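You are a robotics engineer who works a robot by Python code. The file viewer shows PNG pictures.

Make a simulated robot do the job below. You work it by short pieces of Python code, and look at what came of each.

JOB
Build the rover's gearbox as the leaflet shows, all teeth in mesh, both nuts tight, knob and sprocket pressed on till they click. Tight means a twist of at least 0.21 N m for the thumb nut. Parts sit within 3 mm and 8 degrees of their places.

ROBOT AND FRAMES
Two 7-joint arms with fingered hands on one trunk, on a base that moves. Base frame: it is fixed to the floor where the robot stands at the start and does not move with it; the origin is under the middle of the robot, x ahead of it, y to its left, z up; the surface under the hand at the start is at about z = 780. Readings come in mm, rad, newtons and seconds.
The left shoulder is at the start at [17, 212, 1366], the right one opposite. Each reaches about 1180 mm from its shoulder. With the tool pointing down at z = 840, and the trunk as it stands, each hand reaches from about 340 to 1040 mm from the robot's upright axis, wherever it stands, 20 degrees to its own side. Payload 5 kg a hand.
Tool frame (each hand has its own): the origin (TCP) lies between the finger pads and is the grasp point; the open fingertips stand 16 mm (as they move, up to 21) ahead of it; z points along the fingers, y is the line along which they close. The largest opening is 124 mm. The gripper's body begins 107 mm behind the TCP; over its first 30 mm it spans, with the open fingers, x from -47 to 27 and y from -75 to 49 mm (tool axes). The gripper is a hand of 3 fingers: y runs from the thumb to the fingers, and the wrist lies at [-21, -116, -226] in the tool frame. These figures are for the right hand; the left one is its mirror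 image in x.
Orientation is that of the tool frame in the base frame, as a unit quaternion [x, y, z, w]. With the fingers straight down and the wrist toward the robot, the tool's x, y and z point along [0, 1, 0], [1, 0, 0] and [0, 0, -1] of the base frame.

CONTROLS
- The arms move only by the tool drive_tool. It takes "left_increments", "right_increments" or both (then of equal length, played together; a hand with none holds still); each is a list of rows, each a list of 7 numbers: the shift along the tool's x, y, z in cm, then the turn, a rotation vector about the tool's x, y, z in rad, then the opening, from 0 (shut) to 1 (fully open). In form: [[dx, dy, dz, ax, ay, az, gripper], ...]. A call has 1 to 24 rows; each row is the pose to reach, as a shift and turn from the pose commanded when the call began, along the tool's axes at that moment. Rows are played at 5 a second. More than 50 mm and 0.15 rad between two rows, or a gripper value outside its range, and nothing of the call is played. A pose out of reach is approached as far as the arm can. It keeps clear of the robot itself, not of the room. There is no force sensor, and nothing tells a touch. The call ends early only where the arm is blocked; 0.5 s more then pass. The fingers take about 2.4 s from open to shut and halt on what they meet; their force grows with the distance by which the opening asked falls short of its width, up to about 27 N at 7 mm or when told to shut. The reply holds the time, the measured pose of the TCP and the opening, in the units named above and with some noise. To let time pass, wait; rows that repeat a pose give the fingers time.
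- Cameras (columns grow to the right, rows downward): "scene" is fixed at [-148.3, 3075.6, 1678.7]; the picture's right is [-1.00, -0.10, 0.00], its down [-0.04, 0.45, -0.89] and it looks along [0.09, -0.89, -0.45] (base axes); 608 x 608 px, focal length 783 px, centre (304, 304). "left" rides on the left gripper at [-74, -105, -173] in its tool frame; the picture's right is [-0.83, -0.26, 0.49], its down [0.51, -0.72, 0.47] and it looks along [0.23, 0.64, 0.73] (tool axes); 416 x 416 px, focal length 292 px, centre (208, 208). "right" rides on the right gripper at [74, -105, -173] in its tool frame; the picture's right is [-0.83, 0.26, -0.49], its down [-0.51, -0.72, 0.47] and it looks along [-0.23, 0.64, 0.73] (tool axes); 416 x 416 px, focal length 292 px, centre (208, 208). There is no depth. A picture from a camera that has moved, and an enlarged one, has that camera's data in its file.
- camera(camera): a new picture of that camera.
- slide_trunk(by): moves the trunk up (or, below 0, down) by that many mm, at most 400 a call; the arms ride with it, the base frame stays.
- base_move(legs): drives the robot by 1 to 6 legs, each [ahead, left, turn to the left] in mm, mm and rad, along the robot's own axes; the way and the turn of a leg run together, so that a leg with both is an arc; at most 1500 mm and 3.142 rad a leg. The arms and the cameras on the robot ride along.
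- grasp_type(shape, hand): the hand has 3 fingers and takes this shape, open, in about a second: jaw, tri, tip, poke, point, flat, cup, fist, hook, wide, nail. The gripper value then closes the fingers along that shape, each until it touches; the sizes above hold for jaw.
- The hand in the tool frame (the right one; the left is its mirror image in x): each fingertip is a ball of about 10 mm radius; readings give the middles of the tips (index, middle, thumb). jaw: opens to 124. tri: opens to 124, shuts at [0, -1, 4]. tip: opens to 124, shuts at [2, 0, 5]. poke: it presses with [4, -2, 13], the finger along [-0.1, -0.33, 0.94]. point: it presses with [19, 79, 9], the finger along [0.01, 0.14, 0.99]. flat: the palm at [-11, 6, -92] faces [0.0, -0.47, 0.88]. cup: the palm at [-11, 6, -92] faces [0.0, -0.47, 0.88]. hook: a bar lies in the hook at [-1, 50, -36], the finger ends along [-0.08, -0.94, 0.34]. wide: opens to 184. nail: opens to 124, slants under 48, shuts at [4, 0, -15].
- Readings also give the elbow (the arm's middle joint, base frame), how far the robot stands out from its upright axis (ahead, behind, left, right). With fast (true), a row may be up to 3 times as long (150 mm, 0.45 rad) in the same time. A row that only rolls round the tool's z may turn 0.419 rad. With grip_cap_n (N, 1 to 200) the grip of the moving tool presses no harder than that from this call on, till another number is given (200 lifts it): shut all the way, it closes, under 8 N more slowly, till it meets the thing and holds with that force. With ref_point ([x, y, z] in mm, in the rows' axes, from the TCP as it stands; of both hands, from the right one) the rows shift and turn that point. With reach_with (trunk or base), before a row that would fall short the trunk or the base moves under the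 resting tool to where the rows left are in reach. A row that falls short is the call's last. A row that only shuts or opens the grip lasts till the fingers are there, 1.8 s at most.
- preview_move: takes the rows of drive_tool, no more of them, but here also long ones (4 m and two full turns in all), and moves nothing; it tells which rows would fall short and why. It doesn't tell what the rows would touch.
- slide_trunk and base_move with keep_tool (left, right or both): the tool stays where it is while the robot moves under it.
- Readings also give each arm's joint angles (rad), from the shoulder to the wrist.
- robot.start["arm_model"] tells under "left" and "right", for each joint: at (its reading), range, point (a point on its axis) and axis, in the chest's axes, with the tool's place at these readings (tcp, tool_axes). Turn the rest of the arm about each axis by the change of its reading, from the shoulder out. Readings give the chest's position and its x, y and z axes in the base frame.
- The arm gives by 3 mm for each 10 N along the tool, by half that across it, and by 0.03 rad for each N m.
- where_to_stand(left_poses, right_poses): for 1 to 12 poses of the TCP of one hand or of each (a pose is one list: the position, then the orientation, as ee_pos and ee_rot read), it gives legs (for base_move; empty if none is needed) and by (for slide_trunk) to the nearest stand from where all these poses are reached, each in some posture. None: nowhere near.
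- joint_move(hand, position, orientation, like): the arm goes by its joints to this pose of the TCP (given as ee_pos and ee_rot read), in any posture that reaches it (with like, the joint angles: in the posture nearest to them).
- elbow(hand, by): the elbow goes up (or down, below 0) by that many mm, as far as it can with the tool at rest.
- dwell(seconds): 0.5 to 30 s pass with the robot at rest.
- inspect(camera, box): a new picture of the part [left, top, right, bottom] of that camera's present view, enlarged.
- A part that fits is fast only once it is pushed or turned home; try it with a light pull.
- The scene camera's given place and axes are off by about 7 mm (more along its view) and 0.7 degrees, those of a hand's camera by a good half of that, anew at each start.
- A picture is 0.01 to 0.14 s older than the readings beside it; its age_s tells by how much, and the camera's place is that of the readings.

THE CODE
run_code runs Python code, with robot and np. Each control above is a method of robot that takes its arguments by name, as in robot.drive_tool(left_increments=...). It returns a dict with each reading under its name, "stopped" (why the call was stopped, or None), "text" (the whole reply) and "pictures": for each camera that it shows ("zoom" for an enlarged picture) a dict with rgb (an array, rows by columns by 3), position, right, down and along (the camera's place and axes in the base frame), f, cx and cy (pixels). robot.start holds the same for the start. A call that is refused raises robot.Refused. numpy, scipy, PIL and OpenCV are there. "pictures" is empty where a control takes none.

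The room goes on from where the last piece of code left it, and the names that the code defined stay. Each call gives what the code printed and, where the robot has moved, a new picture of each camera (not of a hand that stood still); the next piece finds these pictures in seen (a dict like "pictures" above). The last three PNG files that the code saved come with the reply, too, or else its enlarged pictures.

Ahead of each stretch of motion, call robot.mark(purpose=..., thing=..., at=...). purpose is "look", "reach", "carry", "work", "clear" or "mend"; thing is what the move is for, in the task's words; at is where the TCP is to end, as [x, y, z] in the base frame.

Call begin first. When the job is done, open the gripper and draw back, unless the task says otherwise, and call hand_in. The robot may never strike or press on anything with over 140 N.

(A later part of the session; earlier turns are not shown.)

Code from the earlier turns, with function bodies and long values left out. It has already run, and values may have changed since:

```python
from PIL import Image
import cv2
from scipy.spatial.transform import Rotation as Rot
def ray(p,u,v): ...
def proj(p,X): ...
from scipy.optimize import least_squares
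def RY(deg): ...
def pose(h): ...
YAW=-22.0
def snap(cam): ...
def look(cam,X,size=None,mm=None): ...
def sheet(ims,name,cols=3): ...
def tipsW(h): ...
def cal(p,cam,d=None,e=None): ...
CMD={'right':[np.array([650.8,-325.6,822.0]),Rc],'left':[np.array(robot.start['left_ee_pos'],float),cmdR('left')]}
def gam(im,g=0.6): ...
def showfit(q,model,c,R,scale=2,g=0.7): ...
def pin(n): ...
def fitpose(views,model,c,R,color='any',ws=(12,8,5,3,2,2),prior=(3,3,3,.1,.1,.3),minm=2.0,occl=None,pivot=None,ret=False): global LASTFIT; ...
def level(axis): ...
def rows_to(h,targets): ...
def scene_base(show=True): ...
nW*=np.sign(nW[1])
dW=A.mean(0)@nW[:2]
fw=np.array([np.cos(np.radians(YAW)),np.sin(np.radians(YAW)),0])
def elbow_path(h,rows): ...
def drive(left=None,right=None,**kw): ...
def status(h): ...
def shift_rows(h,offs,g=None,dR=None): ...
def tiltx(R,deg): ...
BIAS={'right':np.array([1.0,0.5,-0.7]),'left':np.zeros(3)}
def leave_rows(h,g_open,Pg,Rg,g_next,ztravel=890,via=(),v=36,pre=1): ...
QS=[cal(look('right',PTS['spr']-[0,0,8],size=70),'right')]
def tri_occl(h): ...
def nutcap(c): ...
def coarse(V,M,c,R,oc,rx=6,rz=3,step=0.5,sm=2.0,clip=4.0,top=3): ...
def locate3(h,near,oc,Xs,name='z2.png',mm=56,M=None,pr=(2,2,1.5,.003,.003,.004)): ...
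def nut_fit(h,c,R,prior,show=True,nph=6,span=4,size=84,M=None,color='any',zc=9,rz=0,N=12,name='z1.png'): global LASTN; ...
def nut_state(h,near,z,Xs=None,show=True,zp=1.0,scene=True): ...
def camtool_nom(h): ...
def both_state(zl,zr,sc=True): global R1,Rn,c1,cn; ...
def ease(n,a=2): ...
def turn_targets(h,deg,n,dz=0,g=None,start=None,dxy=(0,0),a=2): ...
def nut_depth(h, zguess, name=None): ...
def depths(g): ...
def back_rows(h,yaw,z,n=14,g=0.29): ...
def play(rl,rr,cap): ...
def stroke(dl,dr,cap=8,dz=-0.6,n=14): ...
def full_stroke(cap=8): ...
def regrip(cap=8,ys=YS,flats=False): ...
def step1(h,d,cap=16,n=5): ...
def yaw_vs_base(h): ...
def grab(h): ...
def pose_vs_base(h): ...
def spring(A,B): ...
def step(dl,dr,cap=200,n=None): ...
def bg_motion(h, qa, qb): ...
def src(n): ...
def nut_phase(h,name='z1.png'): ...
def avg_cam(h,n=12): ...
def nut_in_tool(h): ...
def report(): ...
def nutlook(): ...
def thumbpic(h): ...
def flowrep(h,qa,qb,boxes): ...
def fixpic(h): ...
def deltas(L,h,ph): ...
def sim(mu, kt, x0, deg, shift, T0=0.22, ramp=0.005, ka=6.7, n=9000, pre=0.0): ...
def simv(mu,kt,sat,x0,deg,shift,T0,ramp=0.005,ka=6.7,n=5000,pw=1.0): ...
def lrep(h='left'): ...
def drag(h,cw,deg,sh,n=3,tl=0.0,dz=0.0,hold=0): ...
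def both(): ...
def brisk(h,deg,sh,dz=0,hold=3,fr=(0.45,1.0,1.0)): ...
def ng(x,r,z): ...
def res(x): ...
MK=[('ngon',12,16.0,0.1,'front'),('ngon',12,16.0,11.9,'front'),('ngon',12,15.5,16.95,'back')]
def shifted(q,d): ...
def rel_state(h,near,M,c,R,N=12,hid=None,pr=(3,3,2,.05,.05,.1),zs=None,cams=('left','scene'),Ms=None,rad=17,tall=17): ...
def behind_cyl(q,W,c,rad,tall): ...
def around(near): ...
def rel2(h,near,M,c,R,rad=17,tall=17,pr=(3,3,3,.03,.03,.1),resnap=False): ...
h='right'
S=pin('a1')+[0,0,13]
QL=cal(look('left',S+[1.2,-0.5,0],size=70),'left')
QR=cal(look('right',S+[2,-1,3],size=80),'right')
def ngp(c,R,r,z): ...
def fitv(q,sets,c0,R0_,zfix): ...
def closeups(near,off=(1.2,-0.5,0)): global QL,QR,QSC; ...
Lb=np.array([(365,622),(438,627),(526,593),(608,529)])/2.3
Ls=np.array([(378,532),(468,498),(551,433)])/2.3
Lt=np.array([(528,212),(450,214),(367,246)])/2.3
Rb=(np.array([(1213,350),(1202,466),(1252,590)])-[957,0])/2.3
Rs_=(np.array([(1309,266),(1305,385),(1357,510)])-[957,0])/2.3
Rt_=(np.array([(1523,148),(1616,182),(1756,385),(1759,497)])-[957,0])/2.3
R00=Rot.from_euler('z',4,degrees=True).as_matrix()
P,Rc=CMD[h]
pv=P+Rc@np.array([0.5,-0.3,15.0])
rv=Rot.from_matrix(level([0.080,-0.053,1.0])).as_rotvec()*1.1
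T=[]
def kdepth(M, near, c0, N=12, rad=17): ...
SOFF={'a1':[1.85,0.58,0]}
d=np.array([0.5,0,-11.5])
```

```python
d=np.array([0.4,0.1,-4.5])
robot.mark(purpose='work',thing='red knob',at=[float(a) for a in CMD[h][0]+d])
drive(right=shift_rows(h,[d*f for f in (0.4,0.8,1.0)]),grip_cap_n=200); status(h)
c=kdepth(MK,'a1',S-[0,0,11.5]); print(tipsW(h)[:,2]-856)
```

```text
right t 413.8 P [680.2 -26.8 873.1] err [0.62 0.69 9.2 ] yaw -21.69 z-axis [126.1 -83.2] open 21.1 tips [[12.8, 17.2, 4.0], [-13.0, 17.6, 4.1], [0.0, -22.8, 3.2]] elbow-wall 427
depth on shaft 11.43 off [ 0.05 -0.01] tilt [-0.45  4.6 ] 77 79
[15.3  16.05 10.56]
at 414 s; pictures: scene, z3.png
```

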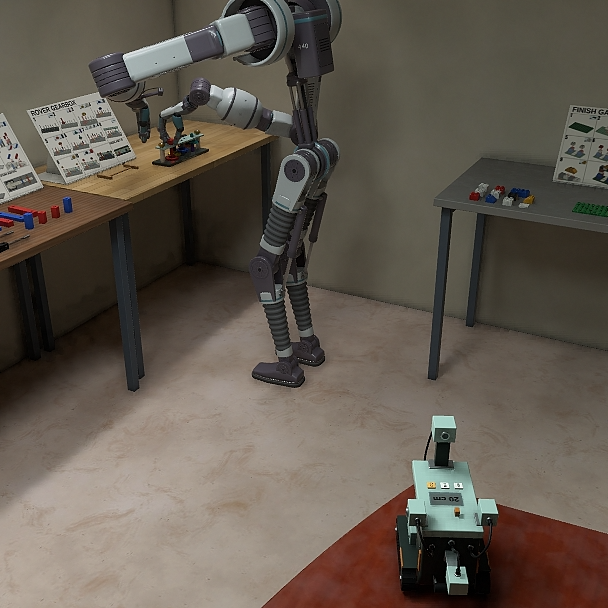

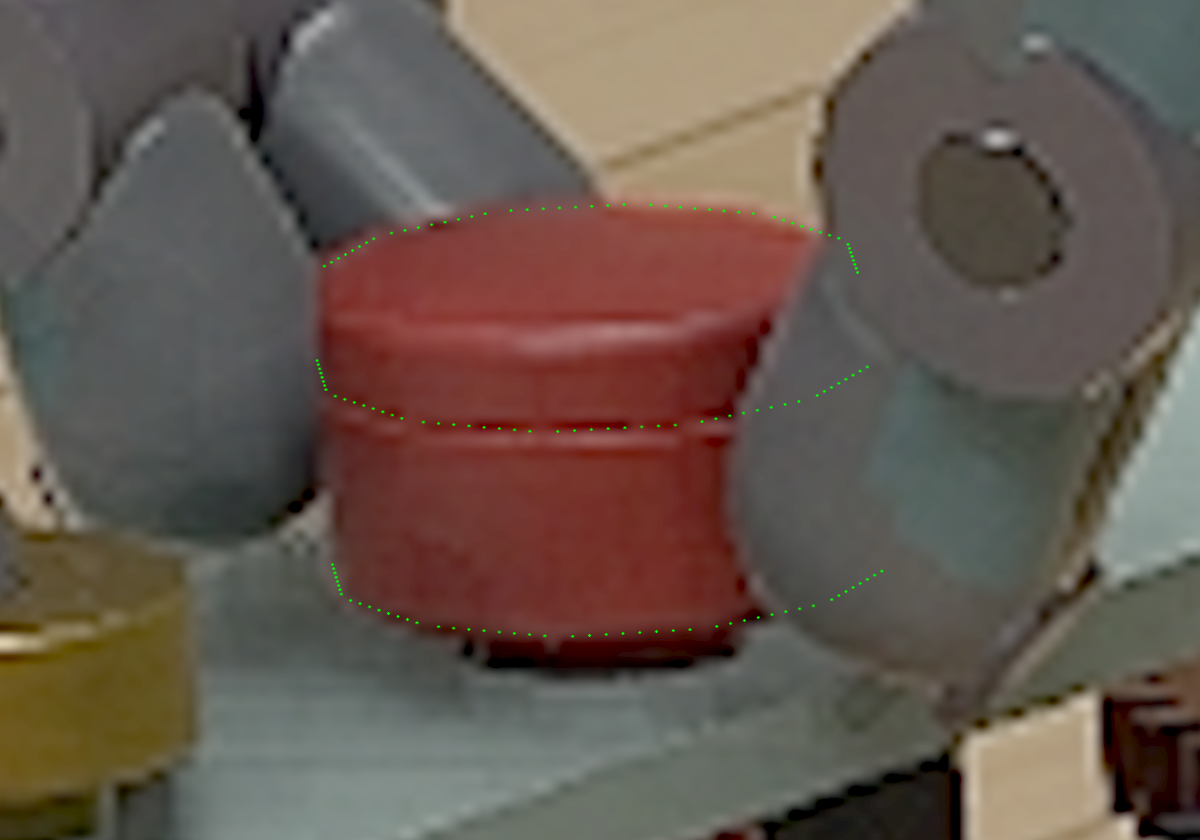

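```python
def gearpics(near,zg):
    X=pin(near).copy(); X[2]=zg
    for cam in ('left','scene'): snap(cam)
    return {'left':cal(look('left',X-20*fw,size=70),'left'),'scene':cal(look('scene',X+[0,0,25]),'scene')}
GP0=gearpics('a1',800)
d=np.array([0.3,0.3,11.7])
robot.mark(purpose='work',thing='red knob',at=[float(a) for a in CMD[h][0]+d])
drive(right=shift_rows(h,[d*f for f in (0.3,0.6,0.8,0.92,1.0)]),grip_cap_n=12); status(h)
c=kdepth(MK,'a1',S-[0,0,10]); GP1=gearpics('a1',800)
def cmp_scene(A,B,X,name='z2.png',w=90,hh=75,s=5):
    u,v=proj(A,X).astype(int); ims=[cv2.resize(gam(Q['rgb'][v-hh:v+hh,u-w:u+w],0.5),None,fx=s,fy=s,interpolation=cv2.INTER_CUBIC) for Q in (A,B)]
    for im in ims: im[::50,::4]=(0,255,0)
    sheet(ims,name,2)
cmp_scene(GP0['scene'],GP1['scene'],pin('a1')-[0,0,28])
sheet([cv2.resize(gam(Q['left']['rgb'],0.55),None,fx=2,fy=2,interpolation=cv2.INTER_CUBIC) for Q in (GP0,GP1)],'z1.png',2)
```

```text
right t 415.0 P [680.1 -27.4 876.3] err [ 0.22 -0.21  0.7 ] yaw -21.69 z-axis [123.4 -82.7] open 20.8 tips [[13.0, 18.2, 5.1], [-11.0, 17.6, 4.9], [0.2, -24.1, 2.5]] elbow-wall 429
depth on shaft 10.33 off [ 0.06 -0.01] tilt [0.02 5.37] 85 87
at 415 s; pictures: scene, z3.png, z2.png, z1.png
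```

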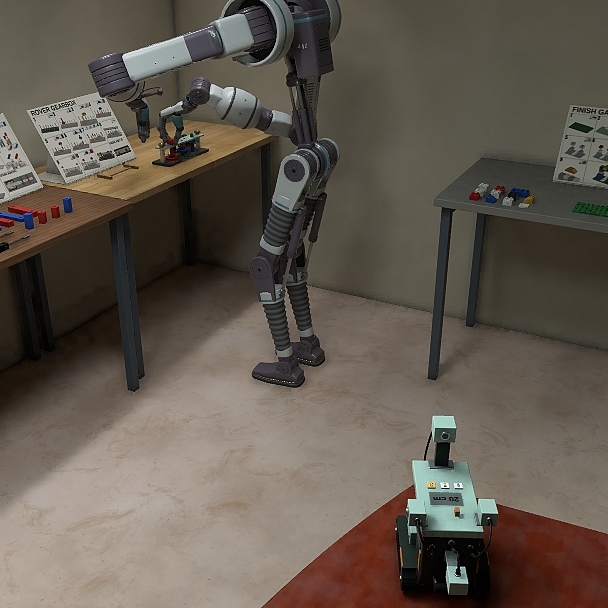

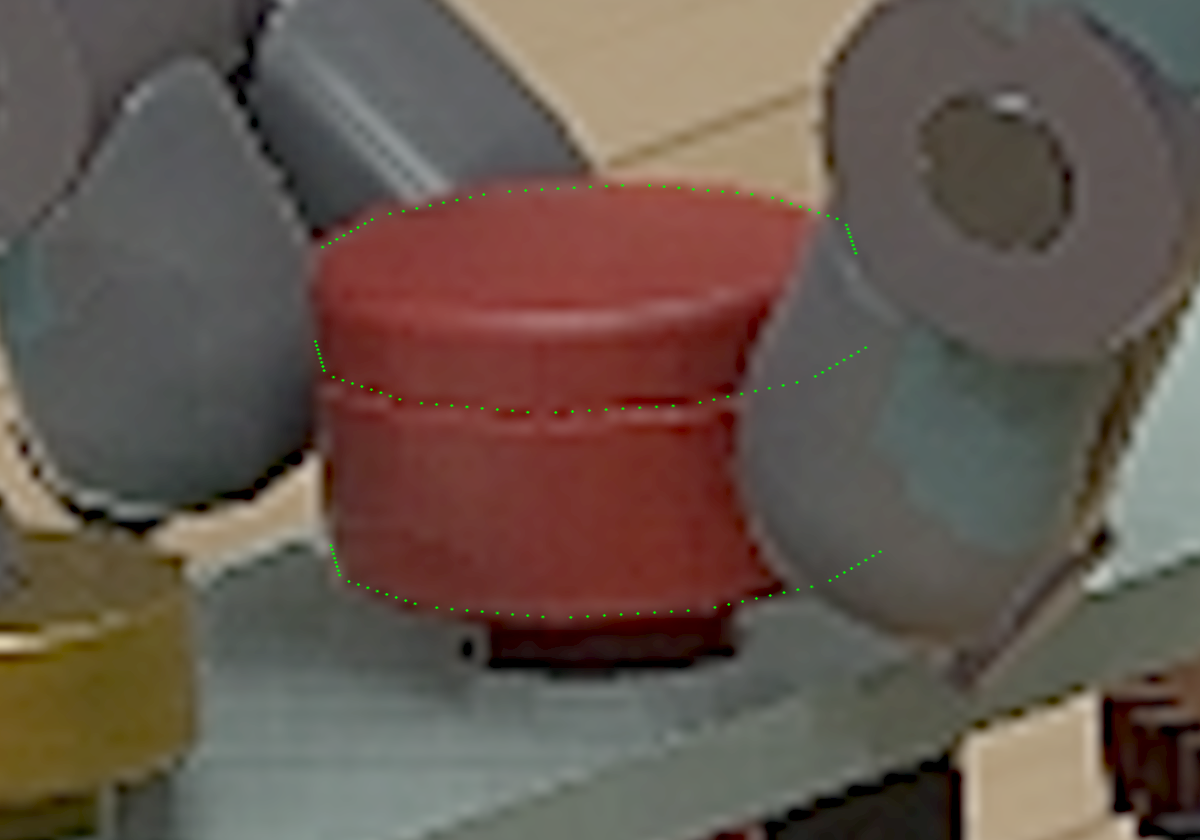

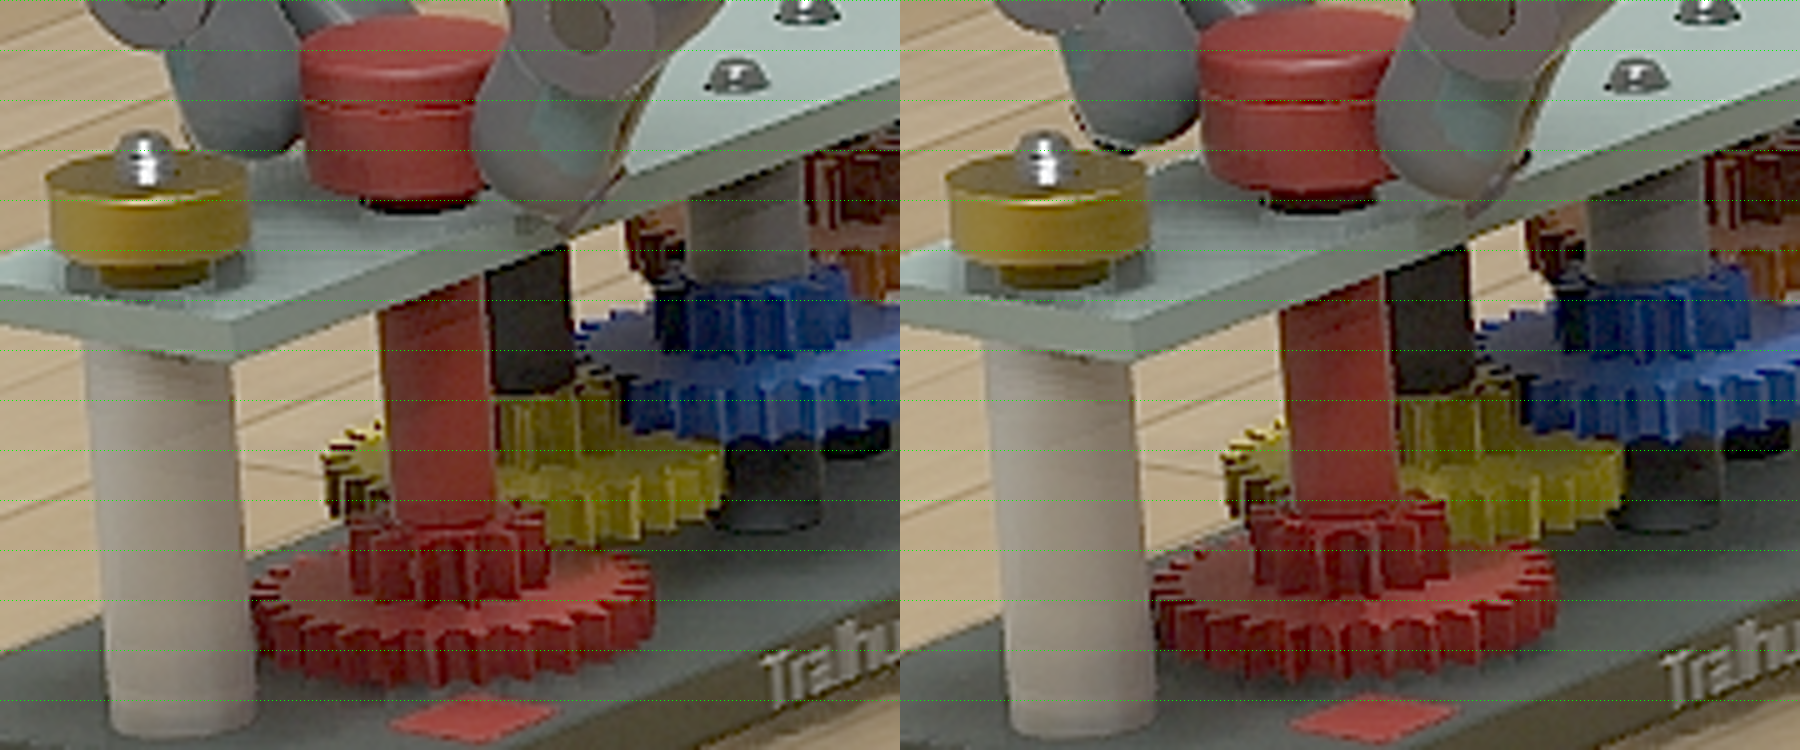

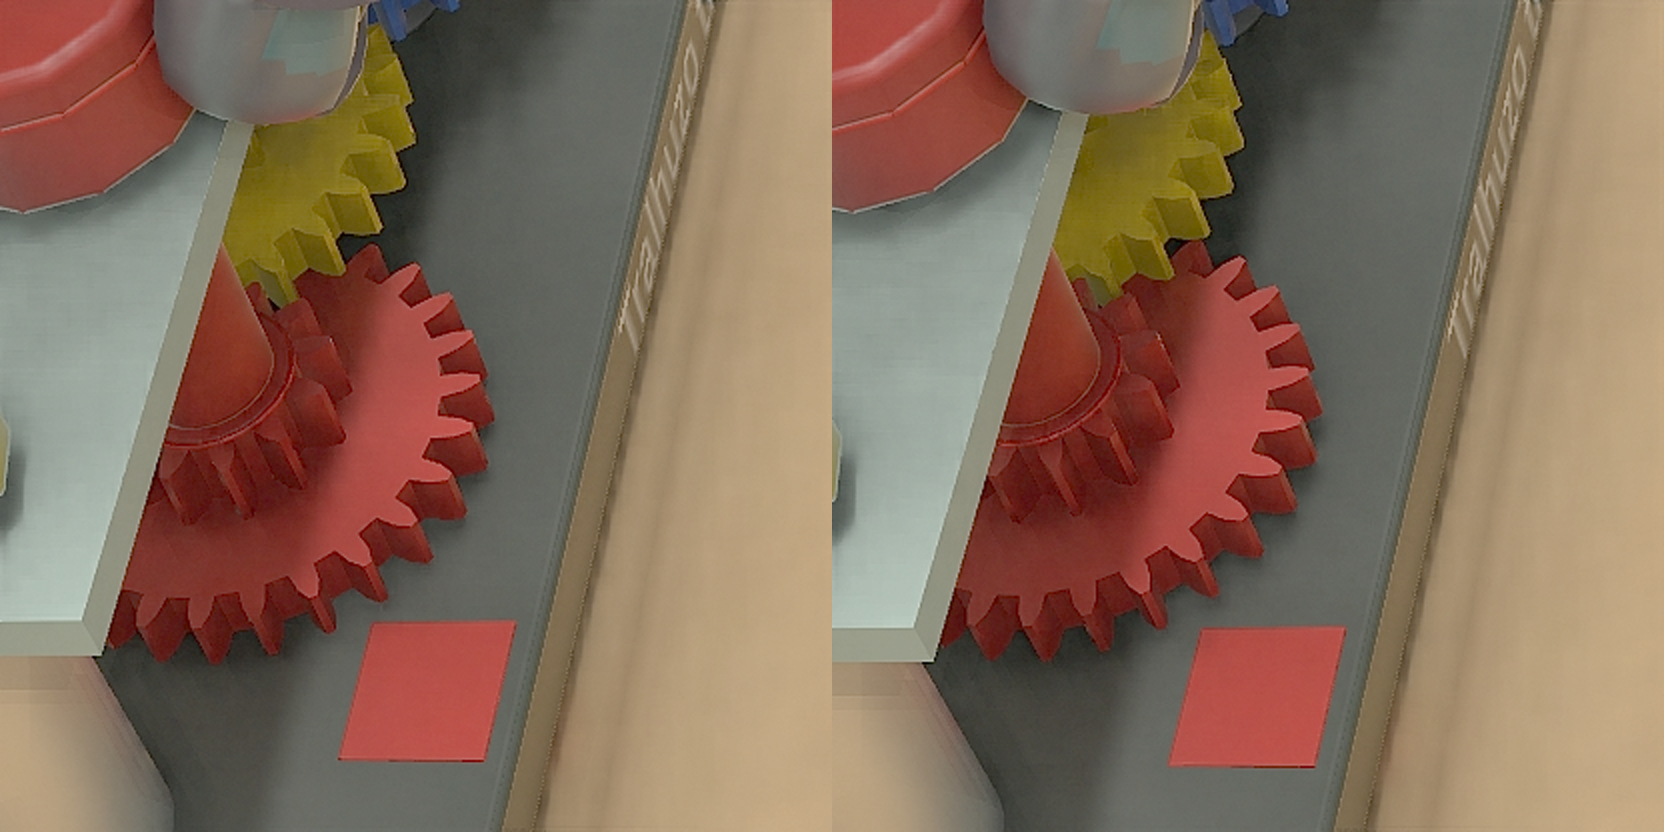

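```python
d=np.array([0.1,0.0,4.0])
robot.mark(purpose='work',thing='red knob',at=[float(a) for a in CMD[h][0]+d])
drive(right=shift_rows(h,[d*f for f in (0.45,0.85,1.0)]),grip_cap_n=10); status(h)
c=kdepth(MK,'a1',S-[0,0,8]); GP1=gearpics('a1',800)
cmp_scene(GP0['scene'],GP1['scene'],pin('a1')-[0,0,28]); p=scene_base(False)
```

```text
right t 415.9 P [679.9 -28.1 879.1] err [-0.08 -0.91 -0.5 ] yaw -21.54 z-axis [121.3 -79.2] open 21.1 tips [[12.7, 18.6, 5.2], [-11.0, 17.6, 4.9], [0.2, -24.1, 2.5]] elbow-wall 424
depth on shaft 7.30 off [ 0.21 -0.01] tilt [0.03 4.29] 89 89
base shift in scene px [(-3.5, -1.0, 0.98), (-10.75, 3.5, 0.68), (-4.5, 7.5, 0.61), (-2.0, 0.25, 0.93)]
at 416 s; pictures: scene, right, z3.png, z2.png
```

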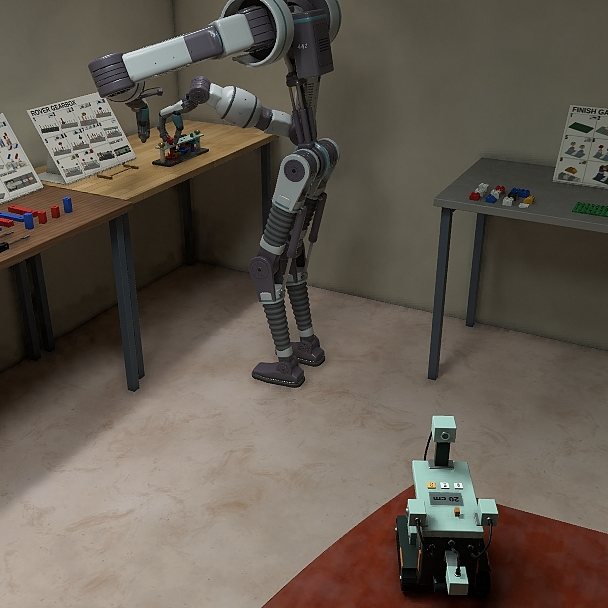

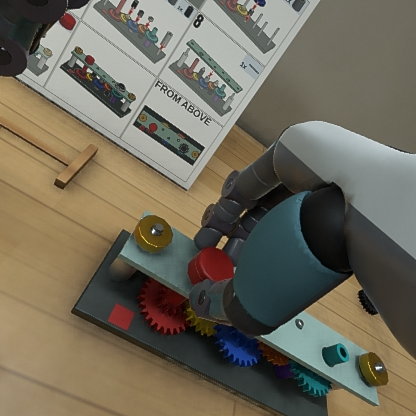

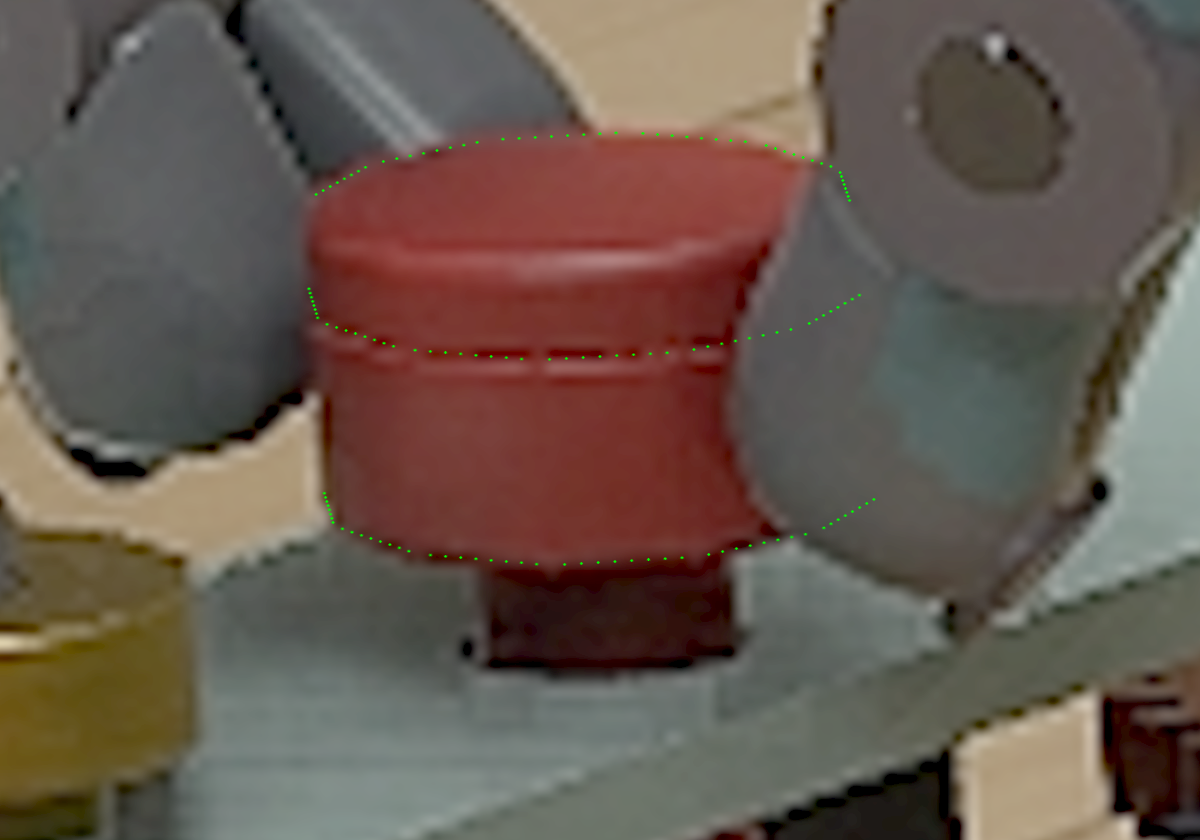

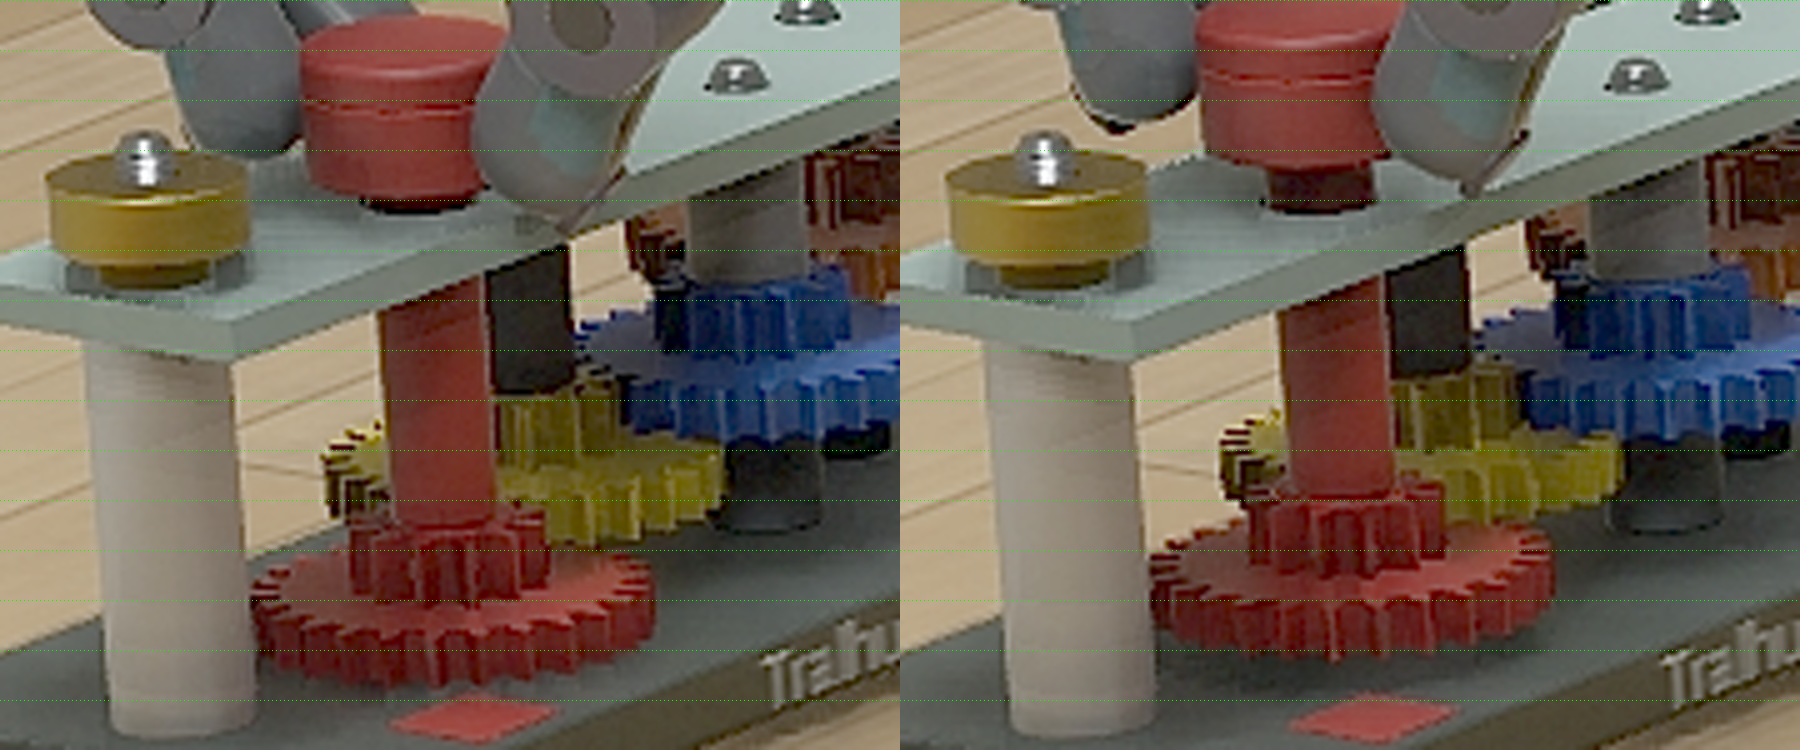

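```python
d=np.array([0.0,0.0,2.2])
robot.mark(purpose='work',thing='red knob',at=[float(a) for a in CMD[h][0]+d])
drive(right=shift_rows(h,[d*0.6,d]),grip_cap_n=10); status(h)
c=kdepth(MK,'a1',S-[0,0,7]); GP2=gearpics('a1',800)
cmp_scene(GP1['scene'],GP2['scene'],pin('a1')-[0,0,28])
```

```text
right t 416.7 P [681.2 -28.1 880.6] err [ 1.22 -0.91 -1.2 ] yaw -21.54 z-axis [121.3 -79.2] open 21.1 tips [[12.7, 18.8, 5.6], [-11.9, 19.5, 5.4], [0.2, -24.1, 2.5]] elbow-wall 426
depth on shaft 6.70 off [ 0.23 -0.01] tilt [0.29 3.78] 90 90
at 417 s; pictures: scene, z3.png, z2.png
```

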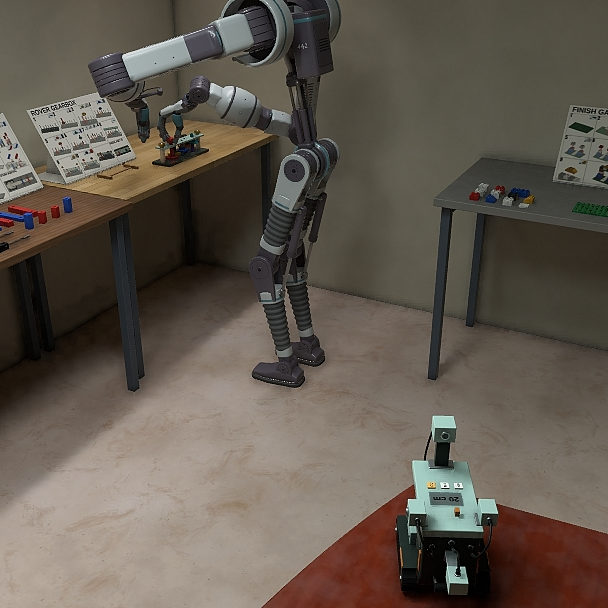

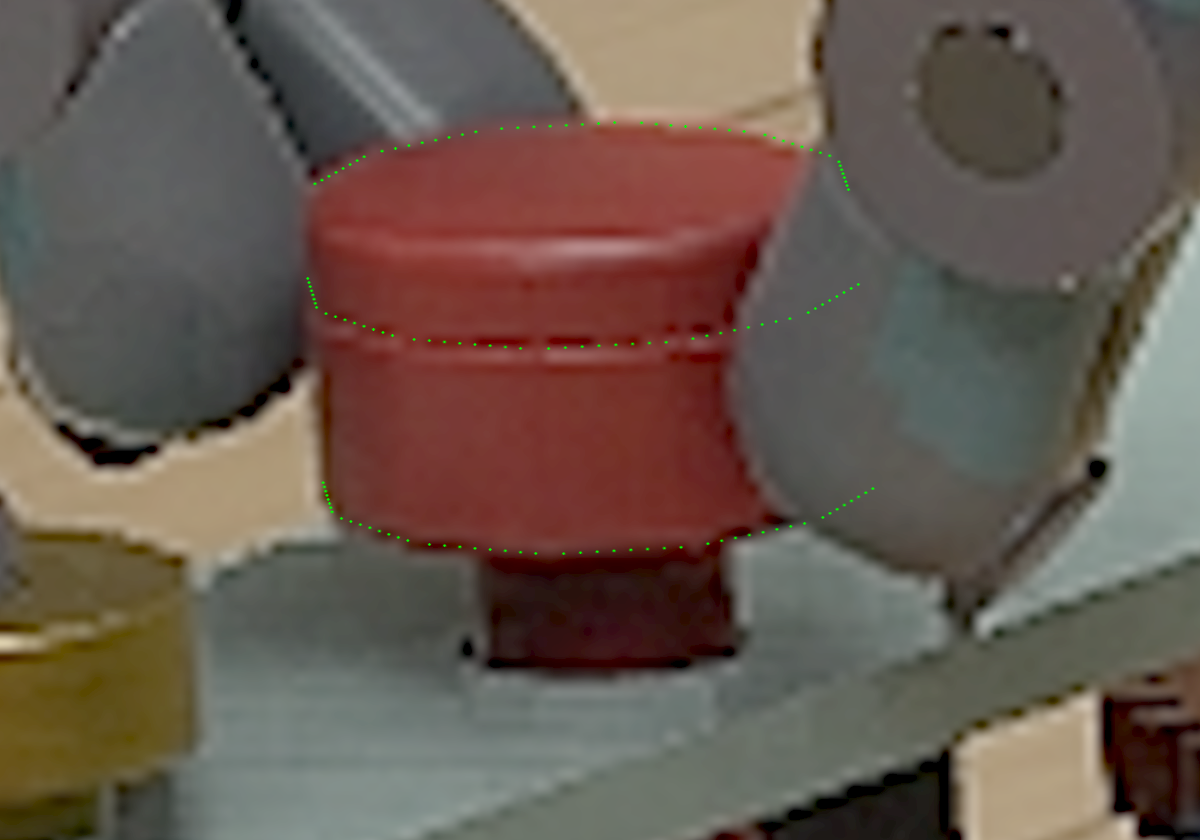

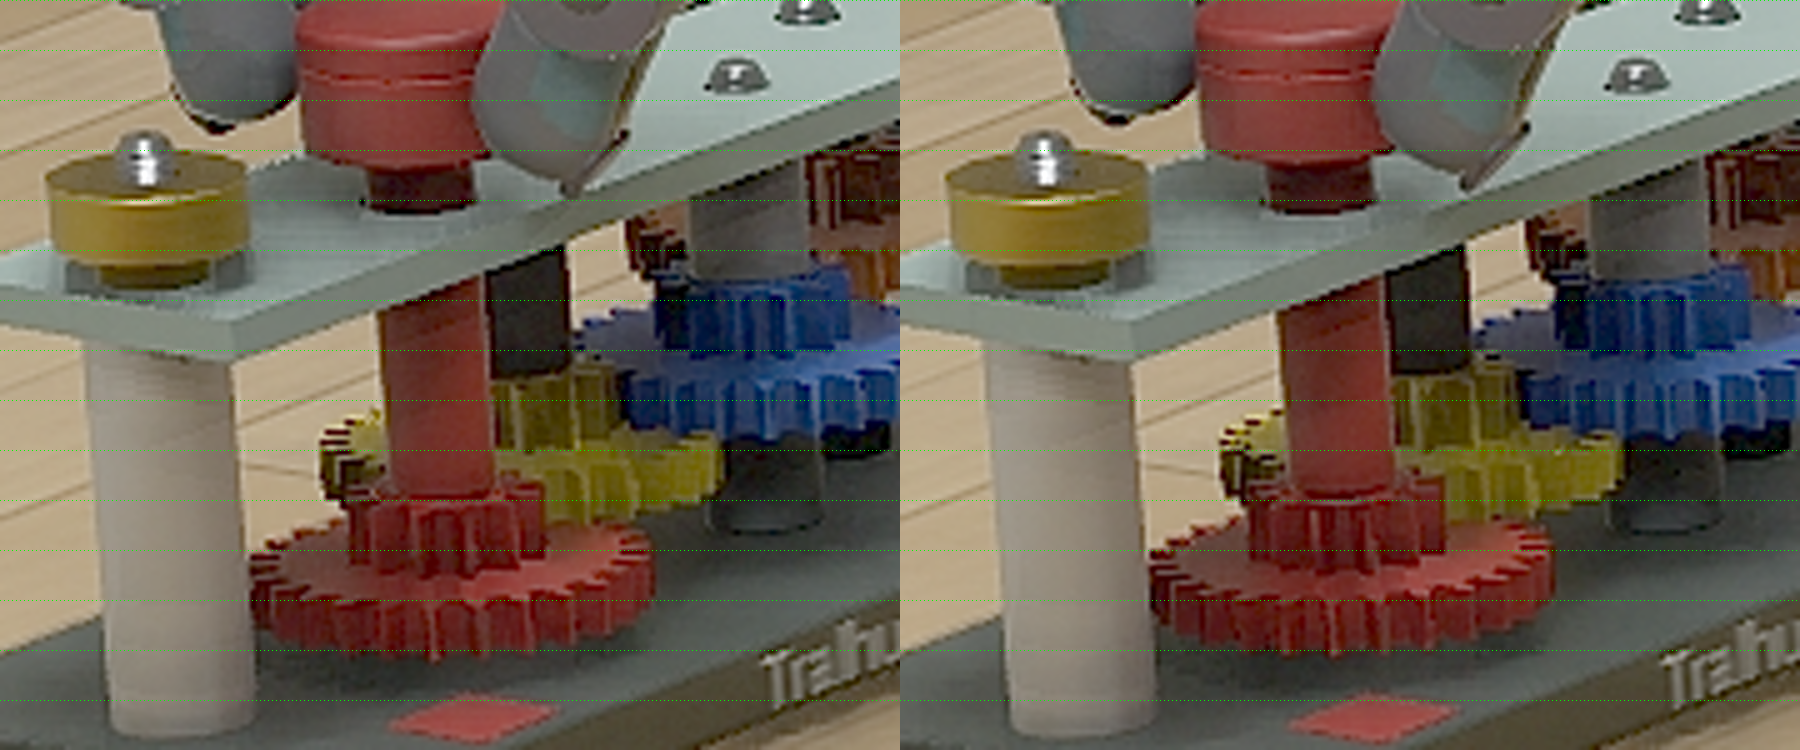

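```python
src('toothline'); q=QS[0]
im=cv2.resize(gam(q['rgb'],0.45),None,fx=4,fy=4,interpolation=cv2.INTER_CUBIC)[300:1500,100:1500]; Image.fromarray(im).save('z1.png')
```

```text
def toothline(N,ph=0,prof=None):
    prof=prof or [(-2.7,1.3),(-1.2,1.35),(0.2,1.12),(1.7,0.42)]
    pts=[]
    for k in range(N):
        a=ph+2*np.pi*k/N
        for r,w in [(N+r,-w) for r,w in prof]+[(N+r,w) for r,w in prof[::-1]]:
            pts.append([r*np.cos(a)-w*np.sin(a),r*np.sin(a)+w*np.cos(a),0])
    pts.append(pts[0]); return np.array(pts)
at 417 s; pictures: z1.png
```

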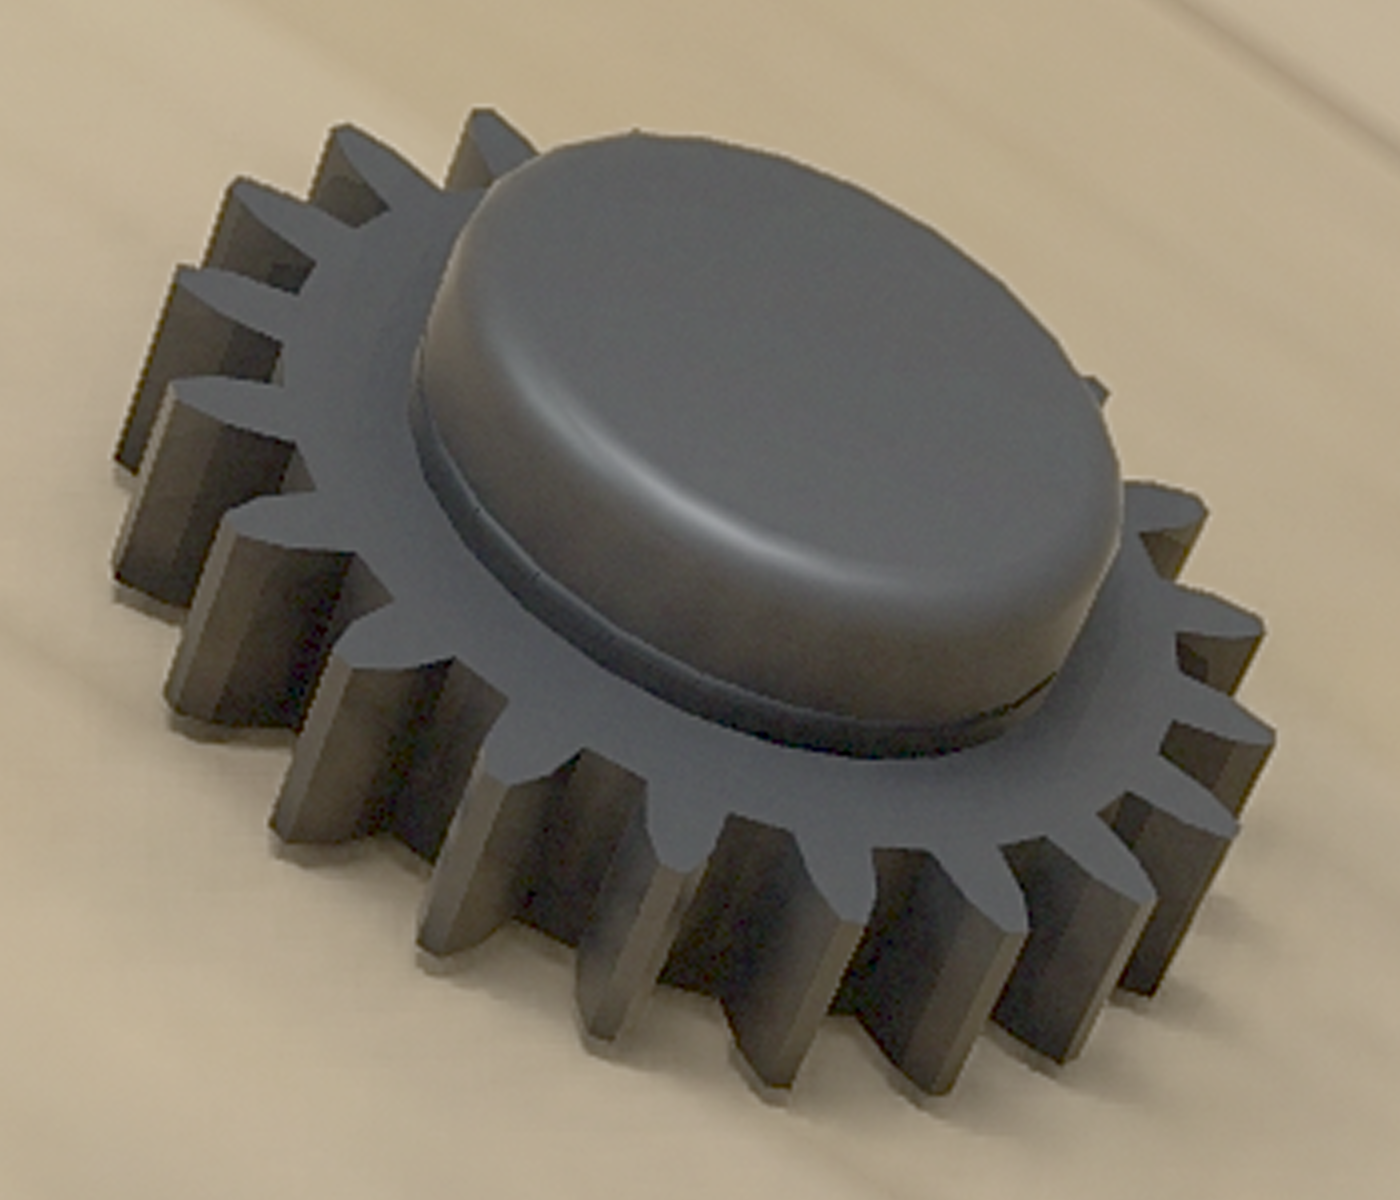

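```python
cv=lambda L:(np.array(L,float)+[100,300])/4
tt=cv([(484,110),(340,126),(235,183),(179,275),(173,392),(228,523),(340,655),(492,778),(675,869),(853,921),(1014,932),(1147,899),(1236,830),(1275,735),(1264,625),(1203,505)])
tb=cv([(120,465),(116,578),(170,708),(276,836),(426,952),(600,1040),(778,1090),(936,1095),(1065,1060),(1152,995)])
def tips_(x,N,z): a=x[2]+np.arange(N)*2*np.pi/N; return np.c_[x[0]+x[3]*np.cos(a),x[1]+x[3]*np.sin(a),np.full(N,z)]
for N in (19,20,21,22):
    def res(x):
        o=[]
        for pts,z in ((tb,780.0),(tt,780+x[4])):
            uv=proj(q,tips_(x,N,z)); d=pts[:,None]-uv[None]; k=np.linalg.norm(d,axis=2).argmin(1); o.append(d[np.arange(len(pts)),k].ravel())
        return np.concatenate(o)
    s=min((least_squares(res,[720,-422,ph,21,10]) for ph in np.arange(6)/6*2*np.pi/N),key=lambda s:s.cost); print(N,s.x,s.cost)
    if N==20: sx=s.x
SP=np.r_[sx[:2],780.]; RS=Rot.from_euler('z',sx[2]).as_matrix()
PRF=[(-2.55,1.25),(-1.2,1.35),(0.2,1.15),(1.7,0.45)]
MSP=[('teeth',20,sx[4],PRF),('front',13,10),('front',13,12),('back',12.5,17)]
Image.fromarray(showfit(q,MSP,SP,RS,4,.45)[300:1500,100:1500]).save('z1.png')
```

```text
19 [ 721.27 -421.74    0.11   21.63    9.  ] 453.42859771725614
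20 [ 722.11 -421.96    0.25   21.84    9.2 ] 8.713543841105336
21 [ 722.89 -422.18    0.08   22.06    9.42] 326.3996542656422
22 [ 723.94 -422.32    0.21   22.77    8.11] 677.9380242692963
at 417 s; pictures: z1.png
```

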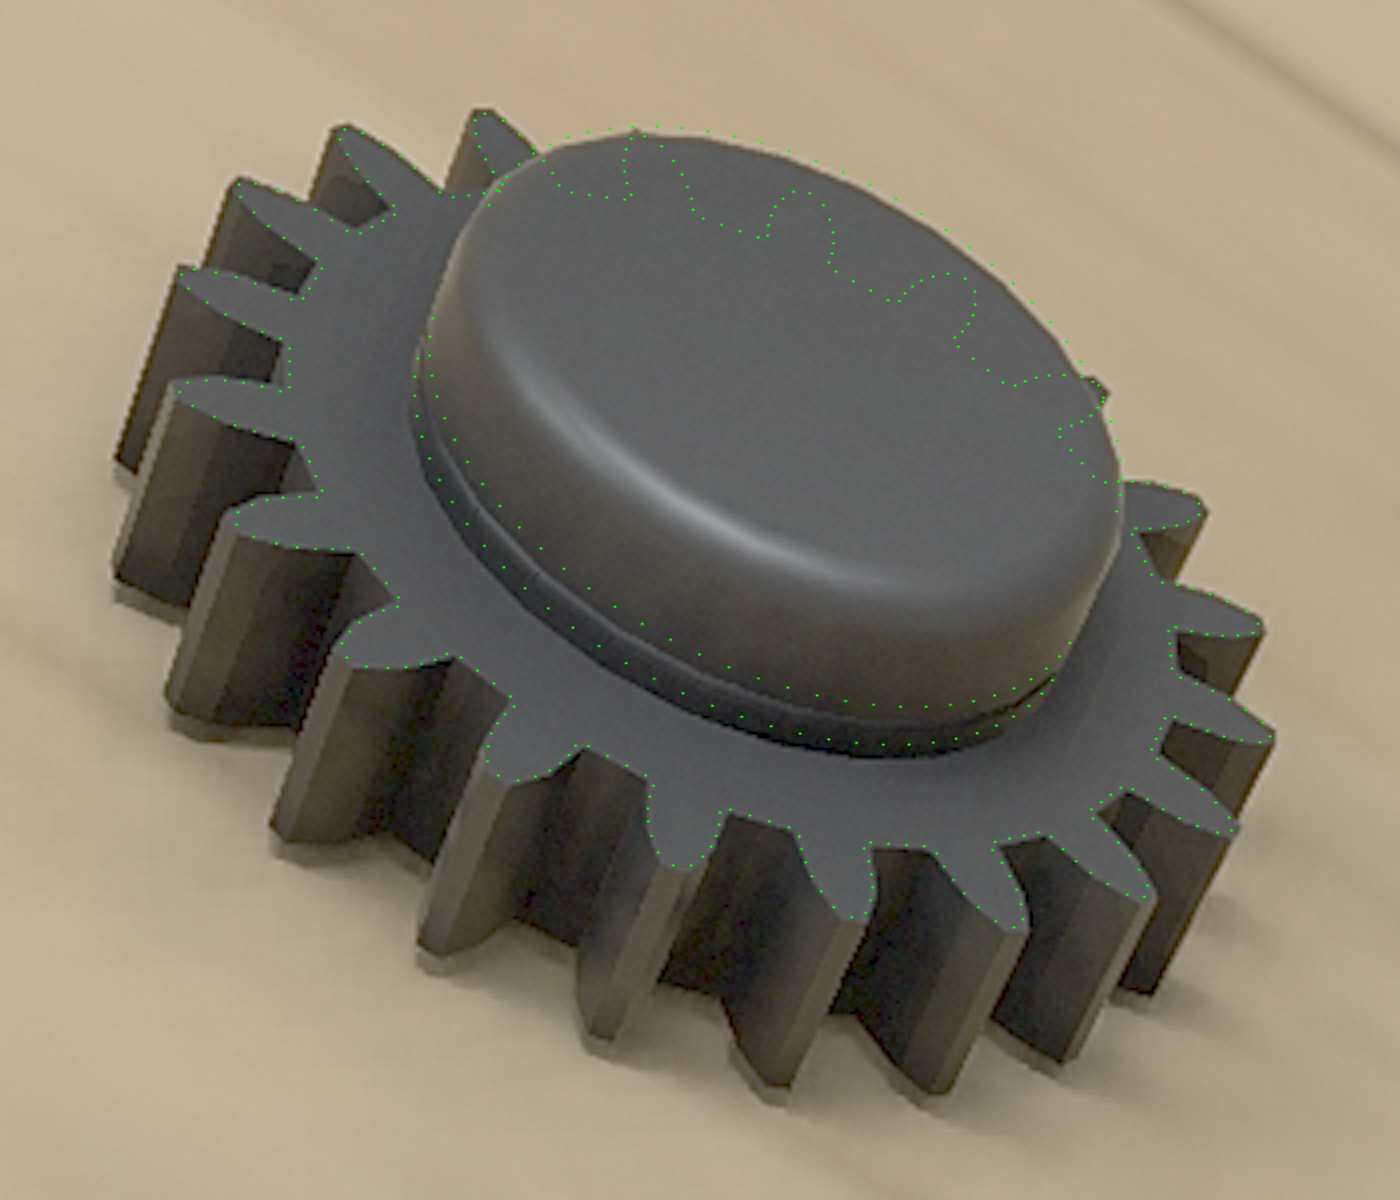

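```python
h='right'; d=np.array([0.6,-0.4,-8.0])
robot.mark(purpose='work',thing='red knob',at=[float(a) for a in CMD[h][0]+d])
drive(right=shift_rows(h,[d*f for f in (0.3,0.7,1.0)]),grip_cap_n=10); status(h)
c=kdepth(MK,'a1',S-[0,0,11])
MSP=[('teeth',20,10.0,PRF),('front',13.05,10.0),('front',13.05,12.0),('back',12.4,17.3)]
q=QS[0]; c,R,n,m=fitpose([q],MSP,SP+[-0.9,0.15,0],RS,ws=(5,3,2),prior=(3,3,.01,.001,.001,.1),occl=lambda q,W:behind_cyl(q,W,SP+[-0.9,0.15,10.5],12.2,6.3)); print(c,n,m); SP=c; RS=R
Rg=tiltx(RY(YAW),-1.8); Pg=SP+[0,0,12]-Rg@np.array([0,0.5,4.5])-BIAS['right']+[0,0,22.5]
print(Pg,Pg@nW-dW)
P=CMD[h][0]; rows=leave_rows(h,0.36,Pg,Rg,0.45,ztravel=905,v=38,pre=2); print(len(rows),robot.preview_move(right_increments=rows)['text'][:220]); print([np.round(e).tolist() for _,e in elbow_path('right',rows)[::4]])
Wp=[P+CMD[h][1]@np.array(r[:3])*10 for r in rows]; print(np.round(Wp).tolist())
```

```text
right t 417.6 P [679.2 -27.4 874.5] err [-1.38  0.19  0.7 ] yaw -21.54 z-axis [121.3 -79.2] open 21.6 tips [[13.7, 17.6, 4.8], [-12.4, 18.4, 4.5], [0.2, -24.1, 2.5]] elbow-wall 424
depth on shaft 11.32 off [ 0.06 -0.01] tilt [0.06 5.11] 85 88
[ 721.1  -421.77  780.  ] 290 355
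[ 719.   -422.03  820.08] 334.64247501699253
19 every row is in reach
right fingertips at the last pose, as now bent (base frame): [[741.0, -417.0, 815.0], [731.0, -440.0, 815.0], [697.0, -413.0, 816.0]]
[[142.0, -97.0, 918.0], [158.0, -115.0, 927.0], [153.0, -187.0, 963.0], [167.0, -243.0, 1006.0], [182.0, -249.0, 1015.0]]
[[681.0, -28.0, 874.0], [681.0, -28.0, 874.0], [681.0, -28.0, 882.0], [681.0, -30.0, 900.0], [683.0, -53.0, 913.0], [686.0, -88.0, 913.0], [690.0, -125.0, 913.0], [694.0, -162.0, 913.0], [697.0, -198.0, 913.0], [701.0, -235.0, 913.0], [704.0, -272.0, 913.0], [708.0, -308.0, 913.0], [711.0, -345.0, 913.0], [715.0, -382.0, 913.0], [718.0, -416.0, 905.0], [719.0, -422.0, 871.0], [719.0, -422.0, 845.0], [719.0, -422.0, 828.0], [719.0, -422.0, 820.0]]
at 418 s; pictures: scene, right, z3.png
```

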